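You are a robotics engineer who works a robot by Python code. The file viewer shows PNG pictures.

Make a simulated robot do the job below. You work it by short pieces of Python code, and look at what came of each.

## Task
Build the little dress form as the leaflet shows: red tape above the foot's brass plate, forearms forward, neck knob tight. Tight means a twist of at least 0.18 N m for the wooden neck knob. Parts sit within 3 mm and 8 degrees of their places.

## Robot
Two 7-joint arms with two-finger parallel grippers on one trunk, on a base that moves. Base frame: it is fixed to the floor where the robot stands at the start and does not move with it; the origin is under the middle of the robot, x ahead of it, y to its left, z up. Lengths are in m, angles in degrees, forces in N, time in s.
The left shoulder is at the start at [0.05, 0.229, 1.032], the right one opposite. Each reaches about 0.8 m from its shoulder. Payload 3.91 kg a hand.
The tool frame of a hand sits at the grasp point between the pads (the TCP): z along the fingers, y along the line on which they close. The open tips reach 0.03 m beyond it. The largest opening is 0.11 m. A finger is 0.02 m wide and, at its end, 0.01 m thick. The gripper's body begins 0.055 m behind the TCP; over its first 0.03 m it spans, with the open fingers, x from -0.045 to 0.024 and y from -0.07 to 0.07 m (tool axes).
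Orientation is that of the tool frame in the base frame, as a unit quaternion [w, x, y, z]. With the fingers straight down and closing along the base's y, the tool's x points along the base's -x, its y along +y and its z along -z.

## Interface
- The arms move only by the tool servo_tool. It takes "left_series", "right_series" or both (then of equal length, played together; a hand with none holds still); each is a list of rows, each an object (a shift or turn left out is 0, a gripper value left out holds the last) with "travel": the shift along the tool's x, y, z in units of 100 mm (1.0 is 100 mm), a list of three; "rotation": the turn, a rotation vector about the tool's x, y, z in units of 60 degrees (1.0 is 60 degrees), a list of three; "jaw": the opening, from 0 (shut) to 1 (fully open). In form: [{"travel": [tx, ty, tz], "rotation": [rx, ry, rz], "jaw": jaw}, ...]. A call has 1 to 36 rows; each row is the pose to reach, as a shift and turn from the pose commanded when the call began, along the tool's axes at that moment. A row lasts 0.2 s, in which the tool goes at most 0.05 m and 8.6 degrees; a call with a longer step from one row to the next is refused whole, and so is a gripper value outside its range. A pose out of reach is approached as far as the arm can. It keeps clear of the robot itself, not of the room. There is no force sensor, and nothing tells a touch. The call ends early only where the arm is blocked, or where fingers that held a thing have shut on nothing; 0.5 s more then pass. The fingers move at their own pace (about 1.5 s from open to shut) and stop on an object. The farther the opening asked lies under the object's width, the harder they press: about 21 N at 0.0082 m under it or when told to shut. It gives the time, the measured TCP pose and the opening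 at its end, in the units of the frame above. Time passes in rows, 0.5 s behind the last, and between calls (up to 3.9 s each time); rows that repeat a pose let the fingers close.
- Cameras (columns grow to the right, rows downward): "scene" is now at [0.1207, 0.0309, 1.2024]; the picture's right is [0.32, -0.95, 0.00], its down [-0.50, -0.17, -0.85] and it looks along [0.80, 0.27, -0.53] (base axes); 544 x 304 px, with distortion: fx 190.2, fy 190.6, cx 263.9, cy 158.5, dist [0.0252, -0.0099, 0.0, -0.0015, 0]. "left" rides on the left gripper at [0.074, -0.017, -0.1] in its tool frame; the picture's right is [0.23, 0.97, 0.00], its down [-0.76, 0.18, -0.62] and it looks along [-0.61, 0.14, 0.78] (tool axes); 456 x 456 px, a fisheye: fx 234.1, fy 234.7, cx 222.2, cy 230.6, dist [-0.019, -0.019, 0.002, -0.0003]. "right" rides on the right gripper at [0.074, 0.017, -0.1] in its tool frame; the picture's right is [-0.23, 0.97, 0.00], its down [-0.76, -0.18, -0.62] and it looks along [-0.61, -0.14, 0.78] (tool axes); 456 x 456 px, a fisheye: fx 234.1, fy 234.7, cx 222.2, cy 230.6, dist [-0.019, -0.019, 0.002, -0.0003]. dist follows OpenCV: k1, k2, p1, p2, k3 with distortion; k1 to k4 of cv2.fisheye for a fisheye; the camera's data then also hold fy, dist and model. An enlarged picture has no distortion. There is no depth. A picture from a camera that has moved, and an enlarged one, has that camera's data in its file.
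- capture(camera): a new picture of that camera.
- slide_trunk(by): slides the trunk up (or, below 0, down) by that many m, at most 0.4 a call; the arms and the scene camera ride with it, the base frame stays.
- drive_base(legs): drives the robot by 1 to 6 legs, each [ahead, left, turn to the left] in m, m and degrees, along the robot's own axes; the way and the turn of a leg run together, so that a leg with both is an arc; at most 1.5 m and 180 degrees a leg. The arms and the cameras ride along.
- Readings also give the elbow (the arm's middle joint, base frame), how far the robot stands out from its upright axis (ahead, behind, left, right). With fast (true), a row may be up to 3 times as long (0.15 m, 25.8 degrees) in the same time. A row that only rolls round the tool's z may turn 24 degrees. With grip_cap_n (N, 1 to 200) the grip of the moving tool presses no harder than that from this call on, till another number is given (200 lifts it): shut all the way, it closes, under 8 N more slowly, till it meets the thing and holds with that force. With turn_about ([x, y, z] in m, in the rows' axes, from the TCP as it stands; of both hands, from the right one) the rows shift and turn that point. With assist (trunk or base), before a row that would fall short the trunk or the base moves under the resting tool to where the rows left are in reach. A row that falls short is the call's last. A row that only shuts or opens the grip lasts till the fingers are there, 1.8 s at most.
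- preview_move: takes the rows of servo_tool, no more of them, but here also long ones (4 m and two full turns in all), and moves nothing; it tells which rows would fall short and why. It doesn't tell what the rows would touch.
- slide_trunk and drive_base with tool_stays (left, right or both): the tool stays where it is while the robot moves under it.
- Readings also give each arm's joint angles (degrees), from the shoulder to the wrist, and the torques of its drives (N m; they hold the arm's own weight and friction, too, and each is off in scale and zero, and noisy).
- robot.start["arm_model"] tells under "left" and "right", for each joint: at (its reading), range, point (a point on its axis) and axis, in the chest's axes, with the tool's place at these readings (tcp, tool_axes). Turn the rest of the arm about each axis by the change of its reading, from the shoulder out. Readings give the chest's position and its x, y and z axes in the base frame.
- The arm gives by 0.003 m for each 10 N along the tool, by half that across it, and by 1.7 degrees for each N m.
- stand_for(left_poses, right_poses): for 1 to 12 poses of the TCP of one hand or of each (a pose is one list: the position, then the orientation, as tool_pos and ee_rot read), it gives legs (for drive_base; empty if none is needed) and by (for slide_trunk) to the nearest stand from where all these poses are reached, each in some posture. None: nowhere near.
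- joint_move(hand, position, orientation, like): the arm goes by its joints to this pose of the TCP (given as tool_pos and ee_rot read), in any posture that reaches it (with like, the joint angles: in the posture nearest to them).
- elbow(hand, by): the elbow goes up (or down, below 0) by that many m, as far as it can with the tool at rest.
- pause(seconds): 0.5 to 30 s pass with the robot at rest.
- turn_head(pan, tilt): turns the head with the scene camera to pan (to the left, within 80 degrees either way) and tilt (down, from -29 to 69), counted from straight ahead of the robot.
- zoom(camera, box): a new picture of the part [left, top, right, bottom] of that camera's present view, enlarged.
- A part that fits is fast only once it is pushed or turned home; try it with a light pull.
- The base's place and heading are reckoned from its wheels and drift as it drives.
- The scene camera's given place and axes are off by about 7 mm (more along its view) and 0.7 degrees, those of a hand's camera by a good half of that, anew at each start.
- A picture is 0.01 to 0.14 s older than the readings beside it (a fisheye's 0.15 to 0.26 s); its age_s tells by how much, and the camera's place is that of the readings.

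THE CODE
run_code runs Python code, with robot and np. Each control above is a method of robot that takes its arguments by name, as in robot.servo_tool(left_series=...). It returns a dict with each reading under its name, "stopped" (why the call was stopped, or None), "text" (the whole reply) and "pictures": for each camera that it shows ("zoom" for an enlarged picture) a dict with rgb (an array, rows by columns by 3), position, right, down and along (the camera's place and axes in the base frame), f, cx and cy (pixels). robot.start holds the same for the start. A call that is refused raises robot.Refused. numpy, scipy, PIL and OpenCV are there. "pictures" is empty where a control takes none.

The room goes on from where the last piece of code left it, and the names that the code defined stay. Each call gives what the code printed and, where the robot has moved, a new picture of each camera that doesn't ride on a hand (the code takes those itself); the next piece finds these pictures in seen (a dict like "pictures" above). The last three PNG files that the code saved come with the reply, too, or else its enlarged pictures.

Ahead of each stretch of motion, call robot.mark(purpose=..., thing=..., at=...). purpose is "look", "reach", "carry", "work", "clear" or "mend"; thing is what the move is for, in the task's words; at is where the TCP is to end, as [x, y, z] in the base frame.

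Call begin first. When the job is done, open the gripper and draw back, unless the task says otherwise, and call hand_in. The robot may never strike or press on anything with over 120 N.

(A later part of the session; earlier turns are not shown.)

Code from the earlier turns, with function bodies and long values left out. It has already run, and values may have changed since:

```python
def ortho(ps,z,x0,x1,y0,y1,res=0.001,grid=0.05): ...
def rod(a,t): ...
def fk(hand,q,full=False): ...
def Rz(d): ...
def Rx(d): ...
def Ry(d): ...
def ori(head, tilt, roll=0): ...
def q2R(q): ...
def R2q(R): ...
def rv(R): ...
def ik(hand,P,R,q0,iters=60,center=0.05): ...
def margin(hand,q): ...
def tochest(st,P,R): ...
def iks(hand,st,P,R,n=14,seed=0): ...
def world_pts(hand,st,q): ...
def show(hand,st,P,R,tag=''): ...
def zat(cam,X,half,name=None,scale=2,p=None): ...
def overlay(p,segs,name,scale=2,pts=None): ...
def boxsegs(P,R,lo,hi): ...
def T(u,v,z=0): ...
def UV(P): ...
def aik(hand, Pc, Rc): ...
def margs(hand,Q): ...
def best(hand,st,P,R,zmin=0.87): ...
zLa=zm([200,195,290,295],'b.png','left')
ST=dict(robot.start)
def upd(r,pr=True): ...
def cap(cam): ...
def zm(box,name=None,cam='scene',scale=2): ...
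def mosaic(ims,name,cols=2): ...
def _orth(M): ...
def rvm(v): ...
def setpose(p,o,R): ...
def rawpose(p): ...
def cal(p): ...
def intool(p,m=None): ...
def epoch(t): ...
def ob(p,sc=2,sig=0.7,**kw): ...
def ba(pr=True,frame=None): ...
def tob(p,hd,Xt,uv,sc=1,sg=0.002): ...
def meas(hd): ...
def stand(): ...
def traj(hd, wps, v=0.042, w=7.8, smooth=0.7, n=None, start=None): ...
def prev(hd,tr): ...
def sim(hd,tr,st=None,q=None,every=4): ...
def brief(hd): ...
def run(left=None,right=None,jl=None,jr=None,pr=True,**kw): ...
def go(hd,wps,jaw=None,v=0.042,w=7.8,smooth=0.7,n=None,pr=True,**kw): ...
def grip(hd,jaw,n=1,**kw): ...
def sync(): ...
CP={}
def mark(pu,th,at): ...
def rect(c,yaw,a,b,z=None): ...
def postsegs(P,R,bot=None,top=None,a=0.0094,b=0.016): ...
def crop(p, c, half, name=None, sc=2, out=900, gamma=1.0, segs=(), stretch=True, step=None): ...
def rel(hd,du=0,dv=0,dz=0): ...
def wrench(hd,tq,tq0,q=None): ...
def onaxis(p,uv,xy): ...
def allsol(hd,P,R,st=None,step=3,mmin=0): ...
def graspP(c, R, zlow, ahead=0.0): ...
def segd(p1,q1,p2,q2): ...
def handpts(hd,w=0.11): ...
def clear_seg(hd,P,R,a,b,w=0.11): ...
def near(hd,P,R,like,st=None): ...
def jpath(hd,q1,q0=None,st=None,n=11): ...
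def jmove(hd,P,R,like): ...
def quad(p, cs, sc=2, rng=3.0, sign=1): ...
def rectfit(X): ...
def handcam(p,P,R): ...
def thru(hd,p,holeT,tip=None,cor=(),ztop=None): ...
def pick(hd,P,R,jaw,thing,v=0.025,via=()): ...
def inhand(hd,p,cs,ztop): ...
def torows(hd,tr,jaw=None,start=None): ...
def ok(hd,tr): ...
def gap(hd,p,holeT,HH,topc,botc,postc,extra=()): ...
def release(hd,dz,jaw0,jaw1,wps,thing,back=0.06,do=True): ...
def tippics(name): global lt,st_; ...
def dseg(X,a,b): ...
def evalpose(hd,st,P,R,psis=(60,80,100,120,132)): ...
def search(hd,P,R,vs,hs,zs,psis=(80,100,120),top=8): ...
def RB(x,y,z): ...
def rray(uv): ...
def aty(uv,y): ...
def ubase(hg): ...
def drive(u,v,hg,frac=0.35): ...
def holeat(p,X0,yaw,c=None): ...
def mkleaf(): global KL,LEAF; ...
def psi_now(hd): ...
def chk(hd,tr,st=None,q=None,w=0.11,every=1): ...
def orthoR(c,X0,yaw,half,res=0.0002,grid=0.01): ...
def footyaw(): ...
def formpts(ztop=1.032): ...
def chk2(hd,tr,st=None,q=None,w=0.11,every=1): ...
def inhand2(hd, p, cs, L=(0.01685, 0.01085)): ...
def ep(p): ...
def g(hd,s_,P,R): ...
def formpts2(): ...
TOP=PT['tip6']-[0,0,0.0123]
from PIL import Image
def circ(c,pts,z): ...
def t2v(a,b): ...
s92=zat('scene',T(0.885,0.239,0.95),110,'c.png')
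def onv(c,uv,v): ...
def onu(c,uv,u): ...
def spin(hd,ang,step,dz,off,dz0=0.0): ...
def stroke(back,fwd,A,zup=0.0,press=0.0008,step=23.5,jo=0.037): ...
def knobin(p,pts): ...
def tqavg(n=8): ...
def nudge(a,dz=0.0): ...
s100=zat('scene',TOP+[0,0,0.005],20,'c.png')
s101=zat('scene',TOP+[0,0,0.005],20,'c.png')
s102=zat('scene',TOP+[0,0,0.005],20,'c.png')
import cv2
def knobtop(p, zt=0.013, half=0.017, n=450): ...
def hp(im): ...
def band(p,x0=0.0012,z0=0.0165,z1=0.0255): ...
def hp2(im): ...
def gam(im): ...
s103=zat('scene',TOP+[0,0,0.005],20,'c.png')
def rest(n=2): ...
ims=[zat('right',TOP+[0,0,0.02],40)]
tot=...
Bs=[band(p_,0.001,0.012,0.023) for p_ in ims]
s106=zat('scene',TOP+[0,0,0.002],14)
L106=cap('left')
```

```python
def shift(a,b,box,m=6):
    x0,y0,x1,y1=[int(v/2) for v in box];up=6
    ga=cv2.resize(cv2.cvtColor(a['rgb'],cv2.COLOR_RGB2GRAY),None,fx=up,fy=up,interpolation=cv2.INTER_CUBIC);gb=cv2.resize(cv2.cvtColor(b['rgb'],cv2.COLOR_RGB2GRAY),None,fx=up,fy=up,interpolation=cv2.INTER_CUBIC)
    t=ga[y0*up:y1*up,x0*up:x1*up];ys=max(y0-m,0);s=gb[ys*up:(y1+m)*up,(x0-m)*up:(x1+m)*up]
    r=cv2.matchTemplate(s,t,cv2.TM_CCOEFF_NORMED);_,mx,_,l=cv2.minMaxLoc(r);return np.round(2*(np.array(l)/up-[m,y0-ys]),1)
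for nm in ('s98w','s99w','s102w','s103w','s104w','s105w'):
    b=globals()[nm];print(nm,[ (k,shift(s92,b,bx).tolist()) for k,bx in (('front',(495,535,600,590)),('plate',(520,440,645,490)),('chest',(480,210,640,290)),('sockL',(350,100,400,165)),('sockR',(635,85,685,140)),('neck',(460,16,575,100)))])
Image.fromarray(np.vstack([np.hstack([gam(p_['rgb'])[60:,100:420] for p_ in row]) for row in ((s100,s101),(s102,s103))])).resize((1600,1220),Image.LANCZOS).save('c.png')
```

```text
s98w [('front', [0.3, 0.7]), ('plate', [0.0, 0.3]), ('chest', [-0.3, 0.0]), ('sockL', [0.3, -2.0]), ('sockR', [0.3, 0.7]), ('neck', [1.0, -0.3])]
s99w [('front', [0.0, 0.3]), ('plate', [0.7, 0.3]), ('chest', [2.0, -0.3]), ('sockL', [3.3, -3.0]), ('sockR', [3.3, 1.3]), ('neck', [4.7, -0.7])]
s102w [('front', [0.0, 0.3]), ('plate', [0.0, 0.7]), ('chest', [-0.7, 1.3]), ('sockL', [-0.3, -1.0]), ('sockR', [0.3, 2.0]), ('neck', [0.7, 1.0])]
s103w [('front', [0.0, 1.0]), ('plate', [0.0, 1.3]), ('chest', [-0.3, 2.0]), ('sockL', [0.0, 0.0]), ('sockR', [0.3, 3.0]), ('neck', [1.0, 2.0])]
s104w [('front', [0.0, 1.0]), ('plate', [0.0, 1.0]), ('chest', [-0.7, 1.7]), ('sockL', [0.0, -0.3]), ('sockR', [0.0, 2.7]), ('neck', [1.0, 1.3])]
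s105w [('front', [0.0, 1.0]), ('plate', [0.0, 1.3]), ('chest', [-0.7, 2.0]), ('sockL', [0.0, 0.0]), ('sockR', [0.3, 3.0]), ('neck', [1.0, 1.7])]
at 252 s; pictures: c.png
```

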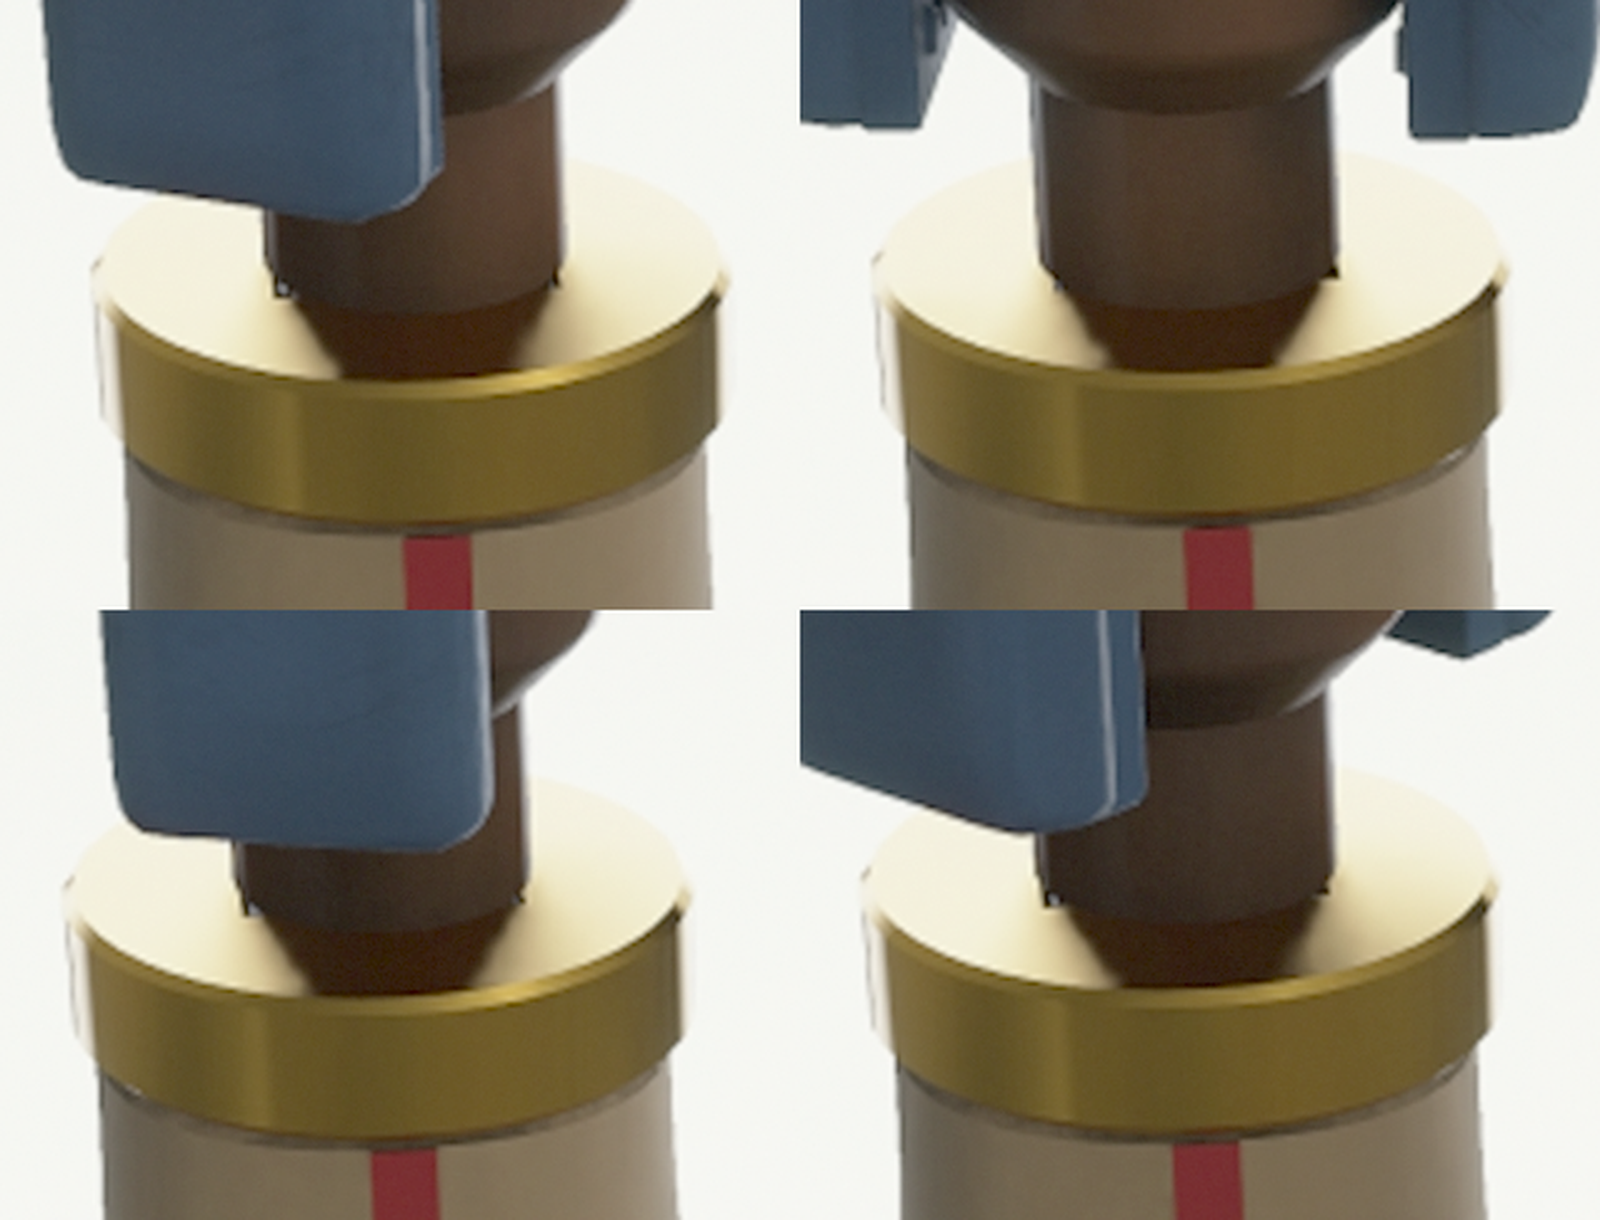

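```python
ims=[]
for i in range(5):
    t=nudge(24,0.0001);tot+=24;print('   left tq',ST['left_joint torques'],tot);ims.append(zat('right',TOP+[0,0,0.02],40))
    if t>0.33: break
s107w=zat('scene',T(0.885,0.239,0.95),110,'b.png')
Bs=[band(p_,0.001,0.012,0.023) for p_ in ims]
Image.fromarray(np.hstack([np.vstack(Bs),np.vstack([np.dstack([hp2(b)]*3) for b in Bs])])).save('a.png')
s107=zat('scene',TOP+[0,0,0.005],20);Image.fromarray(gam(s107['rgb'])).resize((1088,608),Image.LANCZOS).save('c.png')
BX=(('front',(495,535,600,590)),('plate',(520,440,645,490)),('chest',(480,210,640,290)),('sockL',(350,100,400,165)),('sockR',(635,85,685,140)),('neck',(460,16,575,100)))
print([(k,shift(s92,s107w,bx).tolist()) for k,bx in BX])
```

```text
t 252.8 right P [0.821  0.4093 1.1571] err mm [ 0.5  0.4 -0.2] rot [-0.11  0.23  0.23] w 0.0265
   q [130.2, 7.3, -110.9, 63.7, -48.2, 96.2, 60.5] elb [0.6636, 0.1556, 1.3037] chest [0.3336, 0.3558, 1.1063]
   tq [13.41, 3.2, 3.29, -3.89, -0.15, -0.18, 0.25]
   left tq [14.44, -0.43, 7.31, 3.1, 1.05, -0.42, 0.19] 1474
t 253.7 right P [0.8212 0.4096 1.1571] err mm [ 0.7  0.7 -0.1] rot [ 0.09 -0.14  0.46] w 0.0265
   q [132.0, 6.6, -114.3, 63.9, -45.3, 94.6, 83.0] elb [0.6569, 0.1602, 1.3071] chest [0.3335, 0.3559, 1.1063]
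   tq [13.09, 3.88, 2.65, -3.62, -0.02, -0.26, 0.23]
   left tq [14.64, -0.35, 7.26, 3.29, 0.99, -0.24, 0.28] 1498
t 254.6 right P [0.8214 0.4085 1.1565] err mm [ 0.9 -0.4 -0.6] rot [-0.06  0.15  0.2 ] w 0.0265
   q [134.7, 5.3, -119.6, 63.8, -40.6, 92.6, 104.8] elb [0.6481, 0.1633, 1.3184] chest [0.3336, 0.3558, 1.1066]
   tq [13.04, 3.18, 2.49, -4.56, 0.2, -0.14, 0.26]
   left tq [14.96, -0.16, 7.36, 3.47, 1.01, -0.09, 0.34] 1522
t 255.6 right P [0.8192 0.41   1.1569] err mm [-1.3  1.1 -0.1] rot [0.   0.   0.14] w 0.0265
   q [136.6, 4.0, -123.5, 63.8, -36.8, 91.1, 127.3] elb [0.6388, 0.1714, 1.3259] chest [0.3334, 0.3559, 1.1066]
   tq [12.95, 3.54, 2.19, -4.77, 0.2, -0.24, 0.31]
   left tq [15.18, -0.68, 6.86, 3.44, 0.84, 0.05, 0.36] 1546
t 256.7 right P [0.8201 0.4082 1.1559] err mm [-0.4 -0.7 -1. ] rot [0.   0.   0.41] w 0.0265
   q [138.7, 2.7, -127.6, 64.1, -33.0, 89.5, 149.0] elb [0.6329, 0.1745, 1.3321] chest [0.3335, 0.3559, 1.1066]
   tq [11.94, 5.02, 1.84, -5.23, -0.17, -0.1, 0.22]
   left tq [14.91, 0.07, 6.83, 3.39, 0.9, 0.04, 0.36] 1570
[('front', [0.0, 0.7]), ('plate', [0.3, 1.7]), ('chest', [0.3, 3.0]), ('sockL', [1.0, 0.3]), ('sockR', [1.7, 4.3]), ('neck', [2.0, 3.0])]
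at 257 s; pictures: scene, b.png, a.png, c.png
```

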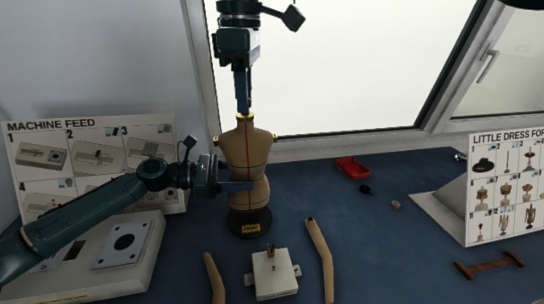

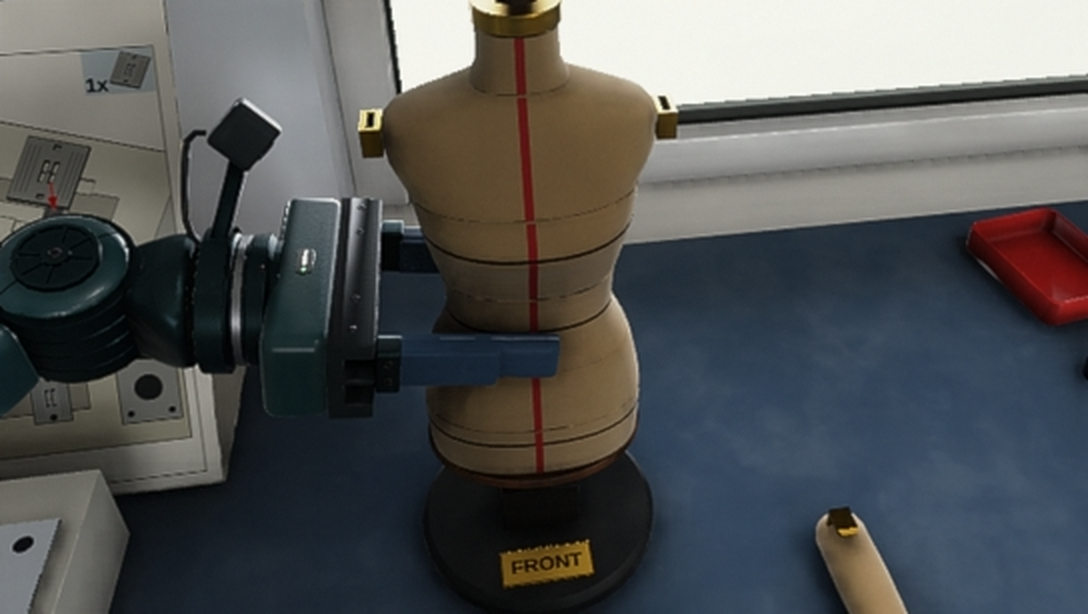

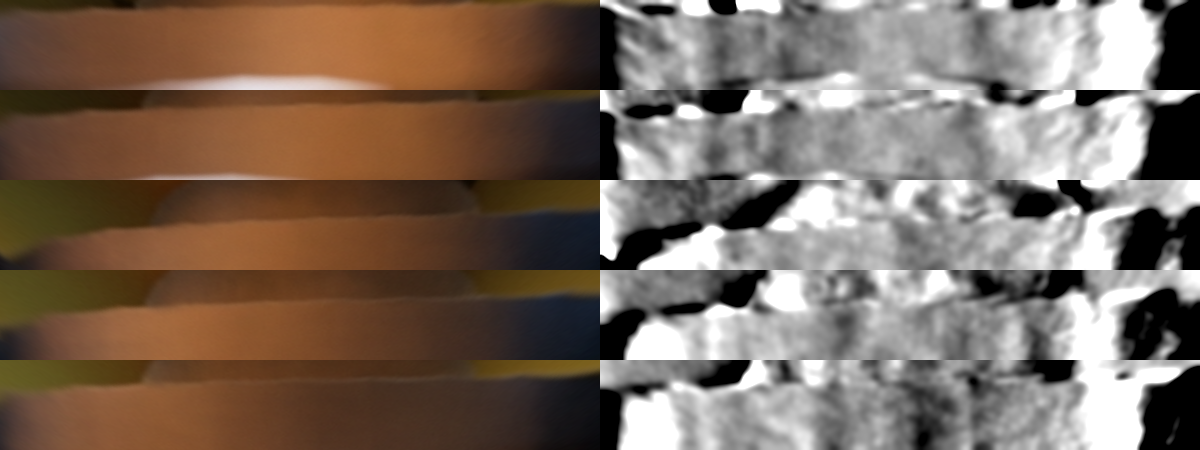

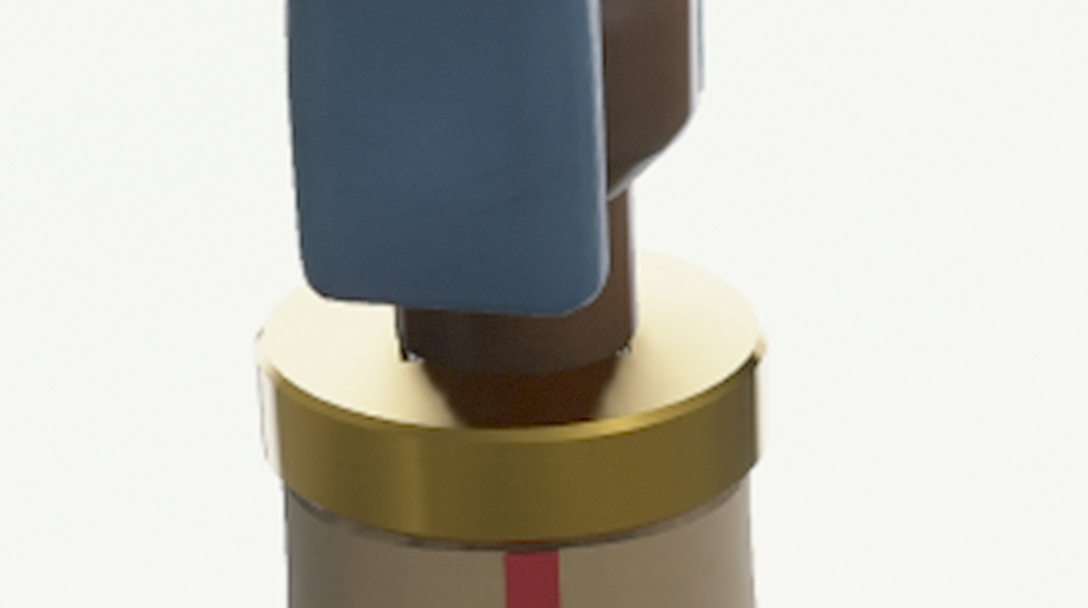

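```python
A=CP['right'][0]
tr,jw=stroke(221,48,A,zup=0.0,press=0.0004,step=14);ok('right',tr)
mark('work','neck knob',tr[-1][0])
r=run(right=tr,jr=jw);t=ST['right_joint torques'][6];tot+=48;print('   left tq',ST['left_joint torques'],tot)
ims=[zm([180,150,280,250],None,'right',2)]
for i in range(3):
    if t>0.38: break
    t=nudge(24,0.0001);tot+=24;print('   left tq',ST['left_joint torques'],tot);ims.append(zm([180,150,280,250],None,'right',2))
s108w=zat('scene',T(0.885,0.239,0.95),110,'b.png')
Image.fromarray(np.vstack([np.hstack([p_['rgb'] for p_ in ims]),np.hstack([np.dstack([hp(p_['rgb'])]*3) for p_ in ims])])).save('a.png')
s108=zat('scene',TOP+[0,0,0.005],20);Image.fromarray(gam(s108['rgb'])).resize((1088,608),Image.LANCZOS).save('c.png')
print([(k,shift(s92,s108w,bx).tolist()) for k,bx in BX])
```

```text
right 16 rows: every row is in reach
t 261.4 right P [0.8202 0.4115 1.156 ] err mm [-0.3  2.6 -0.5] rot [-0.09 -0.07  0.41] w 0.0264
   q [123.8, 9.0, -99.3, 64.1, -58.4, 101.5, -12.3] elb [0.6811, 0.1509, 1.275] chest [0.3335, 0.3559, 1.1064]
   tq [13.68, 3.87, 3.45, -2.84, -0.1, -0.11, 0.33]
   left tq [14.14, -0.14, 7.62, 3.24, 0.89, 0.14, 0.35] 1618
t 262.3 right P [0.8206 0.4082 1.157 ] err mm [ 0.1 -0.7  0.6] rot [-0.1   0.21  0.13] w 0.0264
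   q [125.3, 8.9, -102.0, 64.1, -56.1, 100.3, 11.0] elb [0.6803, 0.1498, 1.2806] chest [0.3335, 0.3558, 1.1064]
   tq [13.52, 3.66, 3.6, -3.22, -0.05, -0.11, 0.3]
   left tq [14.89, -0.27, 7.27, 3.07, 0.95, -0.05, 0.35] 1642
t 263.2 right P [0.8206 0.4087 1.1569] err mm [ 0.1 -0.2  0.6] rot [-0.08 -0.14  0.32] w 0.0262
   q [127.7, 8.4, -106.4, 64.3, -52.5, 97.9, 33.4] elb [0.6691, 0.153, 1.2937] chest [0.3335, 0.3559, 1.1067]
   tq [12.88, 3.47, 3.2, -3.77, -0.01, 0.12, 0.35]
   left tq [14.97, 0.08, 7.16, 2.77, 0.88, 0.0, 0.41] 1666
t 264.2 right P [0.821  0.4092 1.1559] err mm [ 0.5  0.3 -0.3] rot [-0.12  0.11  0.39] w 0.0262
   q [129.3, 7.7, -109.5, 64.0, -49.7, 96.6, 56.1] elb [0.6646, 0.156, 1.2997] chest [0.3339, 0.355, 1.1069]
   tq [13.58, 2.82, 3.26, -3.84, 0.18, 0.0, 0.24]
   left tq [14.41, 0.34, 7.56, 3.05, 0.87, 0.23, 0.44] 1690
[('front', [0.0, 1.0]), ('plate', [0.7, 2.0]), ('chest', [0.0, 4.0]), ('sockL', [1.3, 1.0]), ('sockR', [1.7, 5.0]), ('neck', [2.3, 3.7])]
at 264 s; pictures: scene, b.png, a.png, c.png
```

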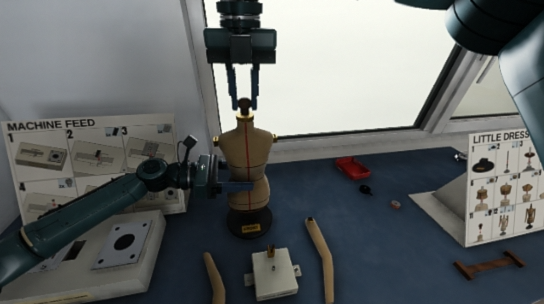

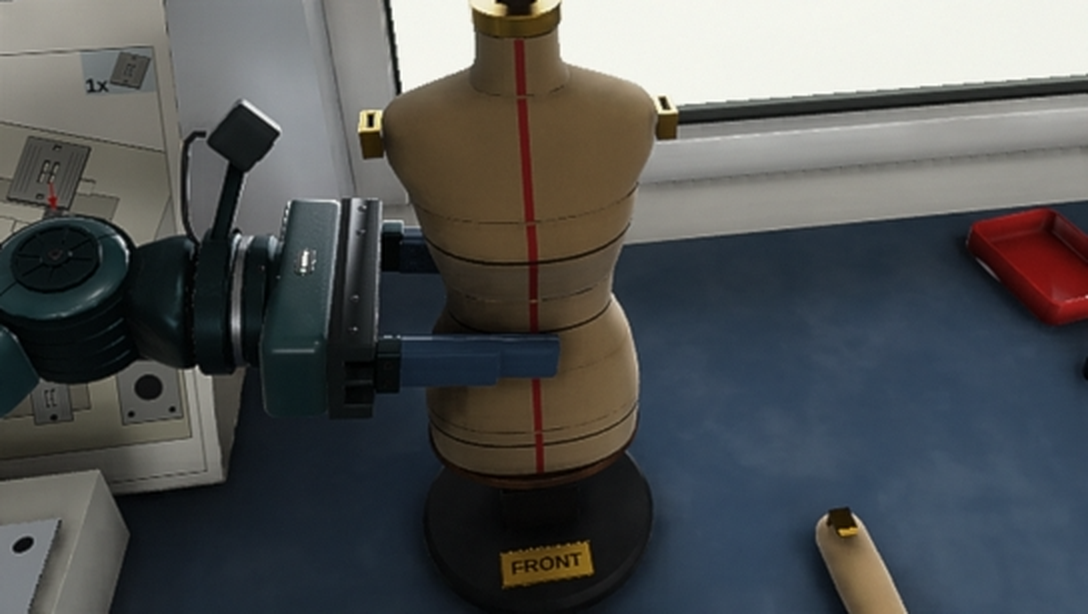

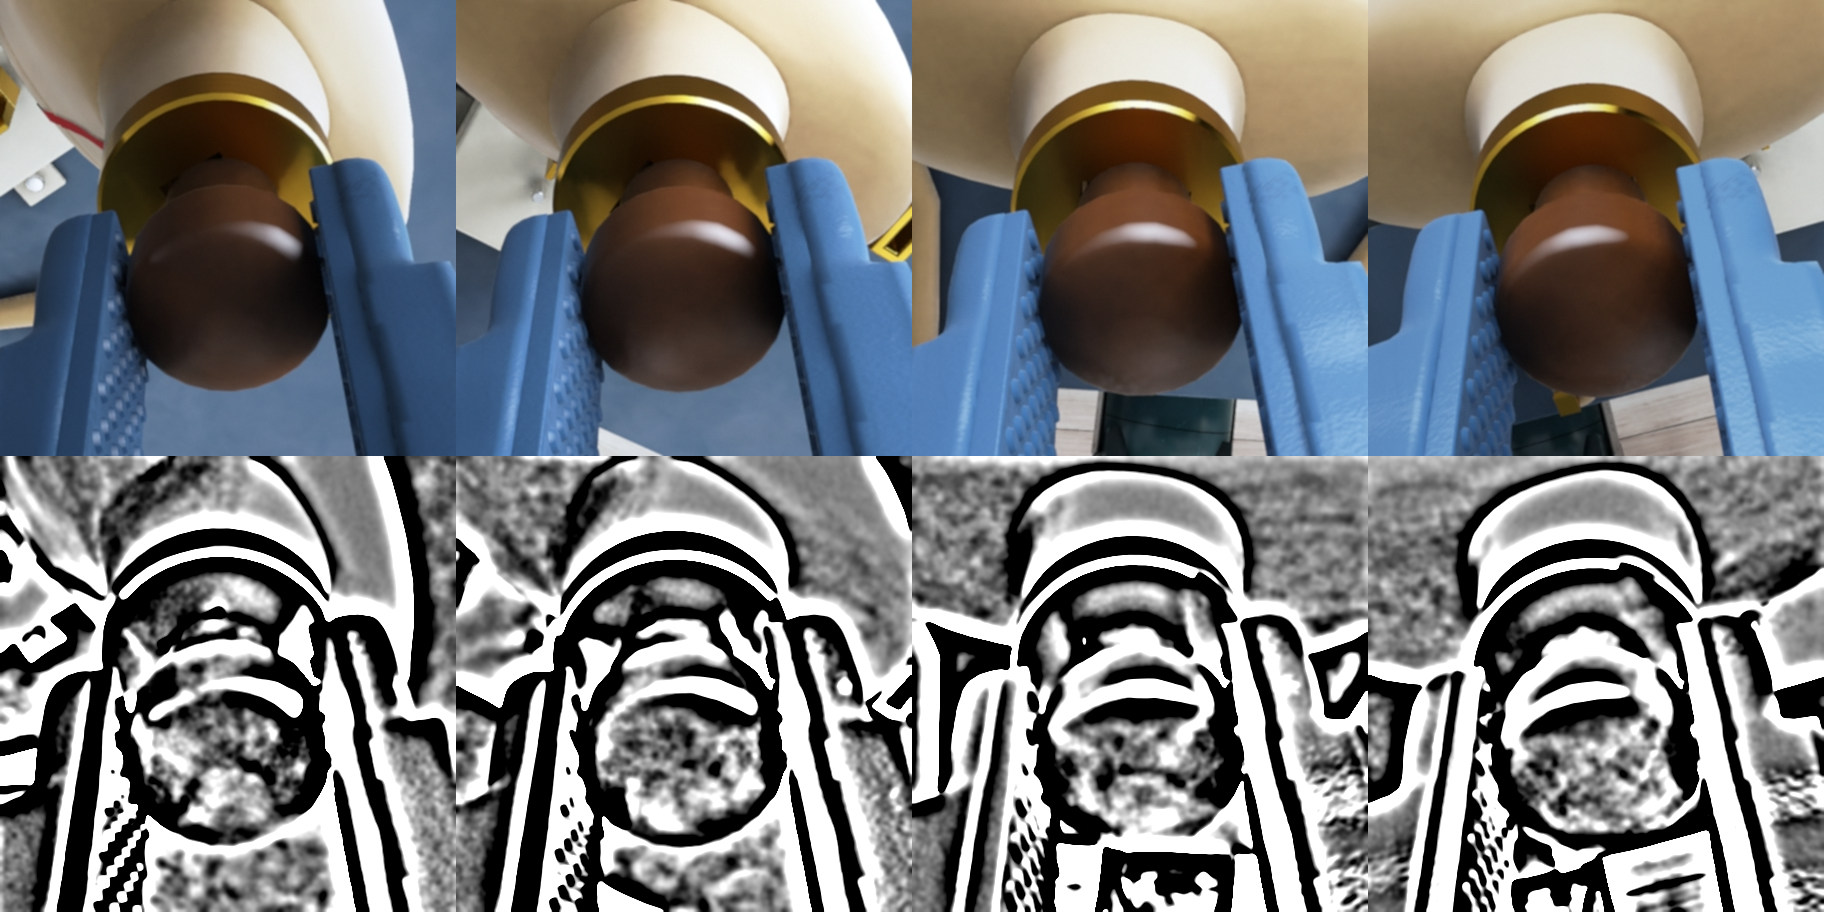

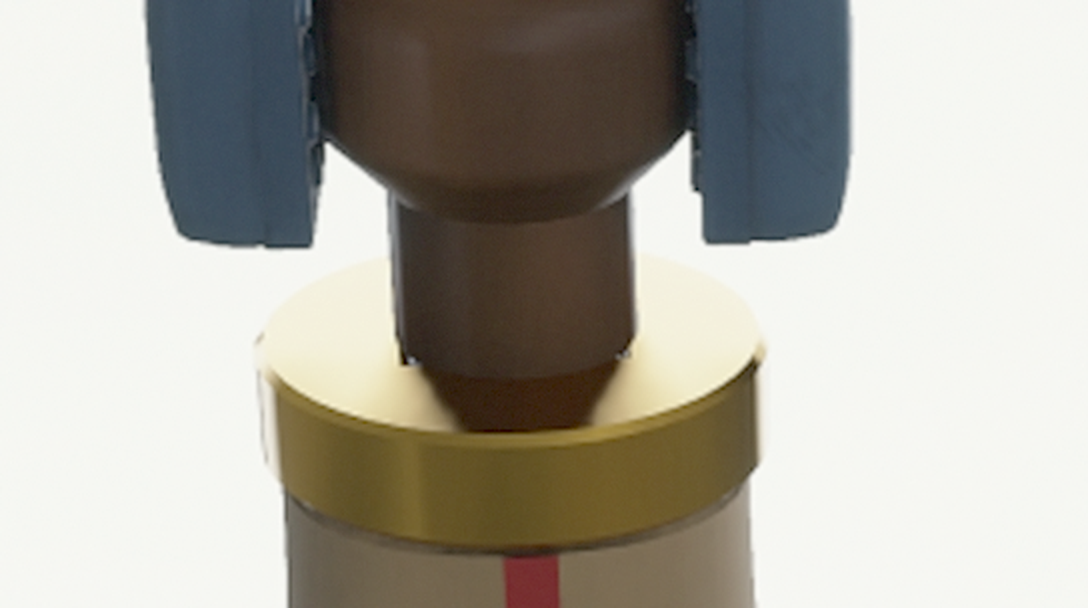

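```python
def edgefit(im,cx,cy,angs,r0,r1):
    g=cv2.GaussianBlur(im.astype(np.float32),(0,0),0.8);f=g[...,2]-g[...,0];out=[]
    rr=np.arange(r0,r1,0.1)
    for a in np.radians(angs):
        v=cv2.remap(f,(cx+rr*np.cos(a)).astype(np.float32)[None],(cy+rr*np.sin(a)).astype(np.float32)[None],cv2.INTER_CUBIC)[0]
        d=np.abs(np.gradient(cv2.GaussianBlur(v[None],(0,0),5)[0]));out.append(rr[d.argmax()])
    return np.array(out)
angs=np.arange(35,145,0.5);rows=[]
can=np.full((600,1100,3),255,np.uint8)
for i,p_ in enumerate(ims):
    r_=edgefit(p_['rgb'],228,290,angs,92,110);res=r_-np.polyval(np.polyfit(angs,r_,4),angs)
    pts=np.c_[(angs-35)*10,75+150*i-np.clip(res,-1,1)*70].astype(np.int32);cv2.polylines(can,[pts],False,(0,0,0),1)
Image.fromarray(can).save('a.png')
c0=handcam(ims[-1],np.zeros(3),np.eye(3))
def band2(im,cx,cy,a_,b_):
    a=np.radians(np.linspace(-150,-30,600));d=np.linspace(-6,42,96);Aa,D=np.meshgrid(a,d)
    return cv2.remap(im,(cx+a_*np.cos(Aa)).astype(np.float32),(cy+D+b_*np.sin(Aa)).astype(np.float32),cv2.INTER_CUBIC)
Bs=[band2(p_['rgb'],227,cy,97,83) for p_,cy in zip(ims,(267,268,271,271))]
Image.fromarray(np.hstack([np.vstack(Bs),np.vstack([np.dstack([hp2(b)]*3) for b in Bs])])).save('b.png')
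```

```text
at 264 s; pictures: a.png, b.png
```

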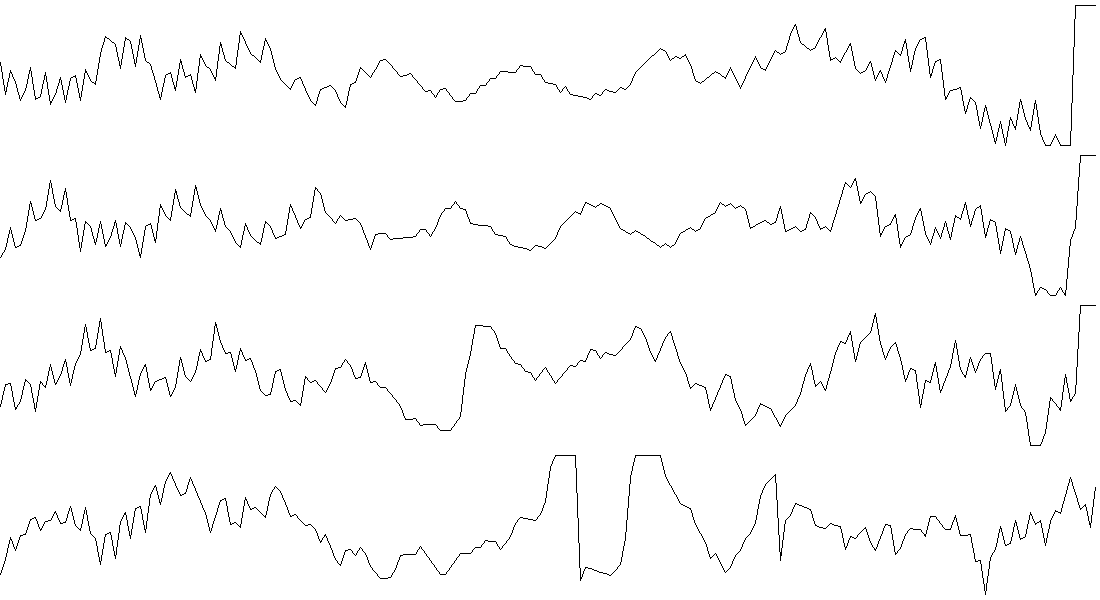

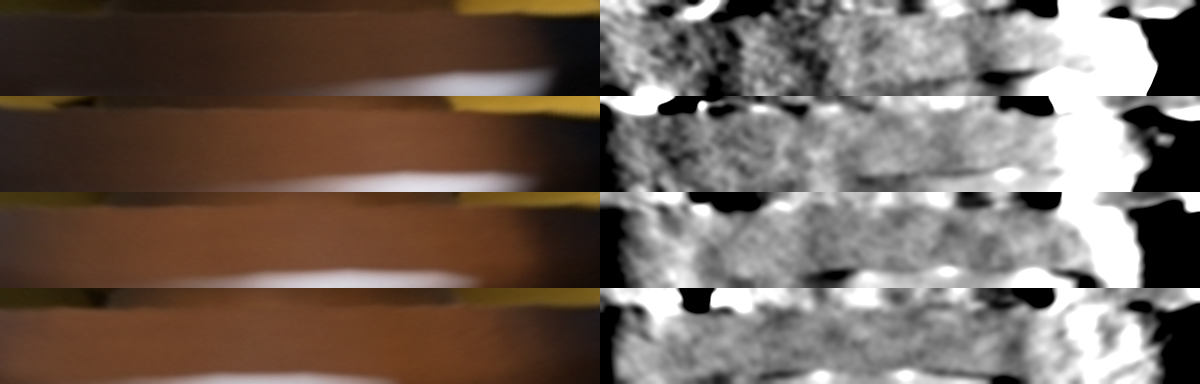

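```python
S109=cap('scene');R109=cap('right')
sA=zm([240,205,410,300],'a.png','scene',2)
Image.fromarray(R109['rgb']).resize((912,912),Image.LANCZOS).save('b.png')
Image.fromarray(zLa['rgb']).resize((912,912),Image.LANCZOS).save('c.png')
```

```text
at 264 s; pictures: a.png, b.png, c.png
```

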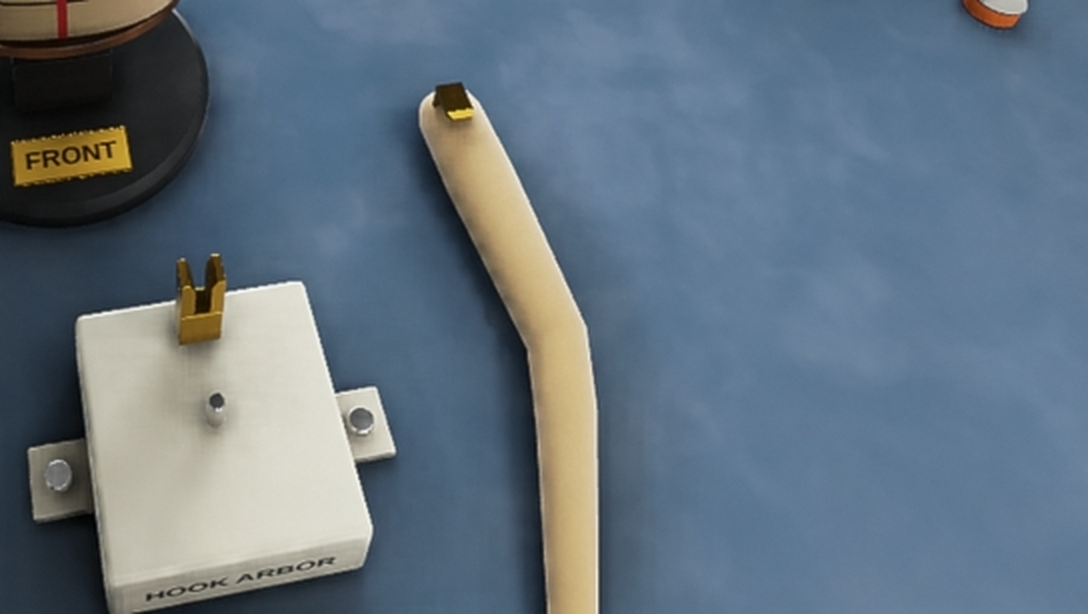

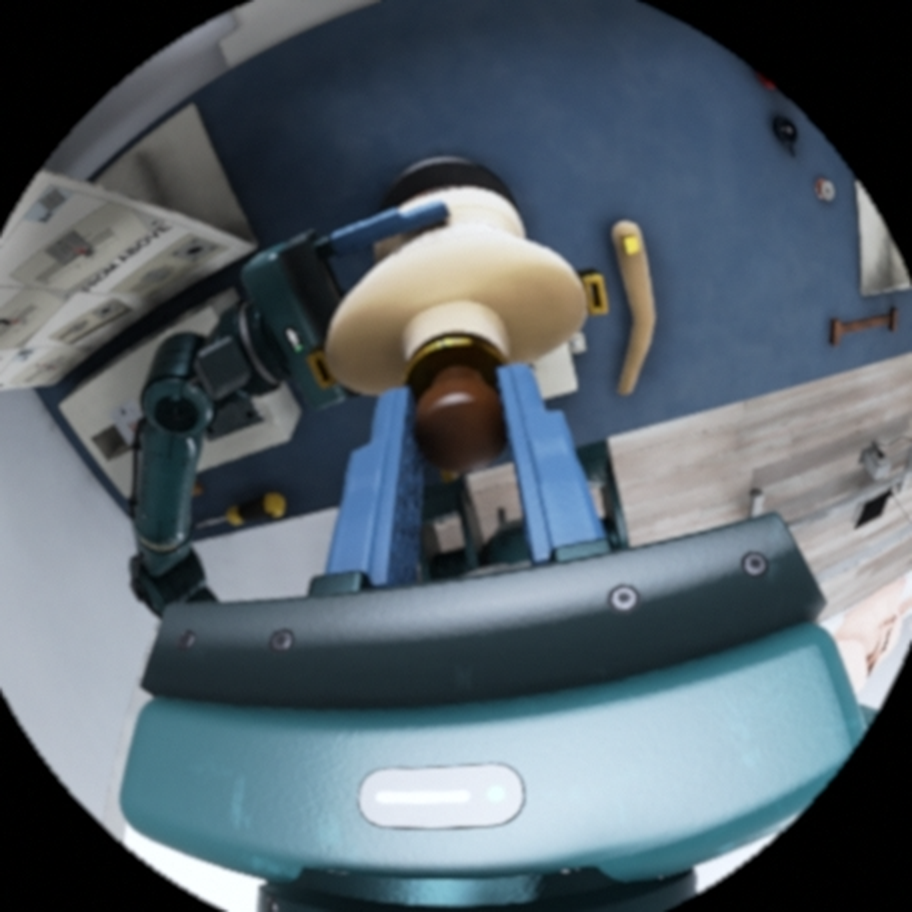

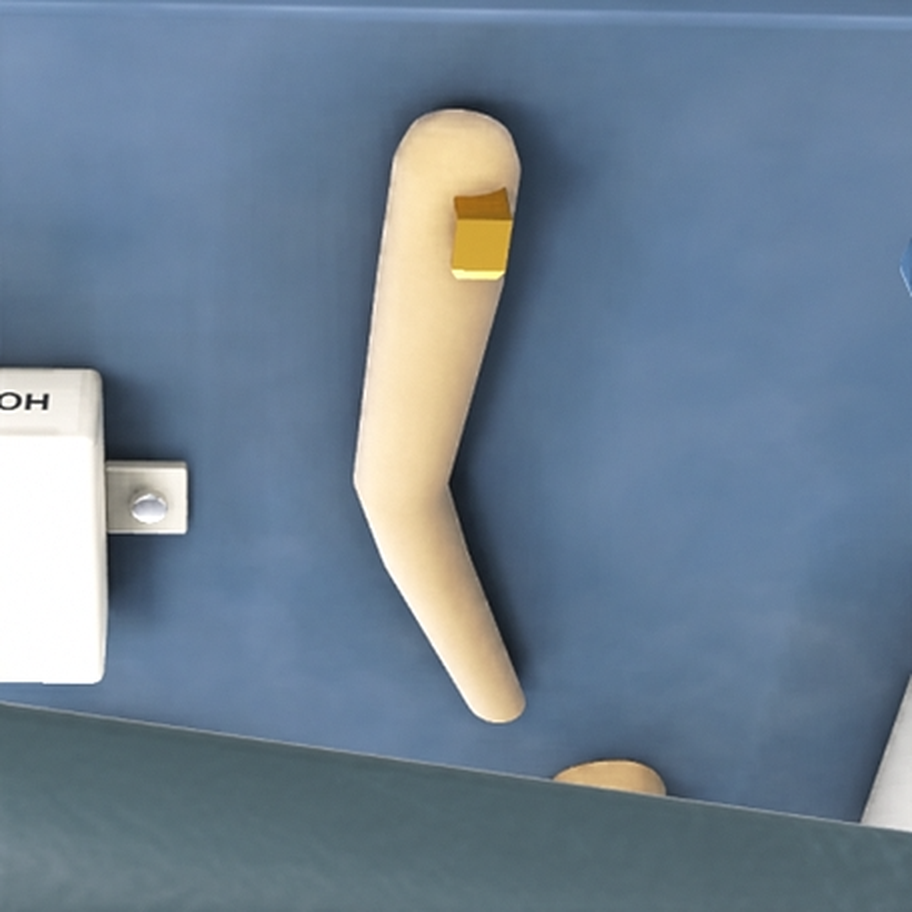

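```python
print(rest(1))
R110=cap('right')
rA=zat('right',T(0.75,0.07,0.795),52,'a.png',p=R110)
SL=T(0.887,0.304,1.06);SR=T(0.883,0.174,1.06)
rs1=zat('right',SL,22,None,p=R110);rs2=zat('right',SR,22,None,p=R110)
ss1=zat('scene',SL,23);ss2=zat('scene',SR,23)
Image.fromarray(np.hstack([rs1['rgb'],rs2['rgb']])).resize((1824,912),Image.LANCZOS).save('b.png')
Image.fromarray(np.vstack([ss1['rgb'],ss2['rgb']])).resize((1088,1216),Image.LANCZOS).save('c.png');print(ss1['rgb'].shape)
```

```text
[0.17]
(307, 544, 3)
at 265 s; pictures: scene, a.png, b.png, c.png
```

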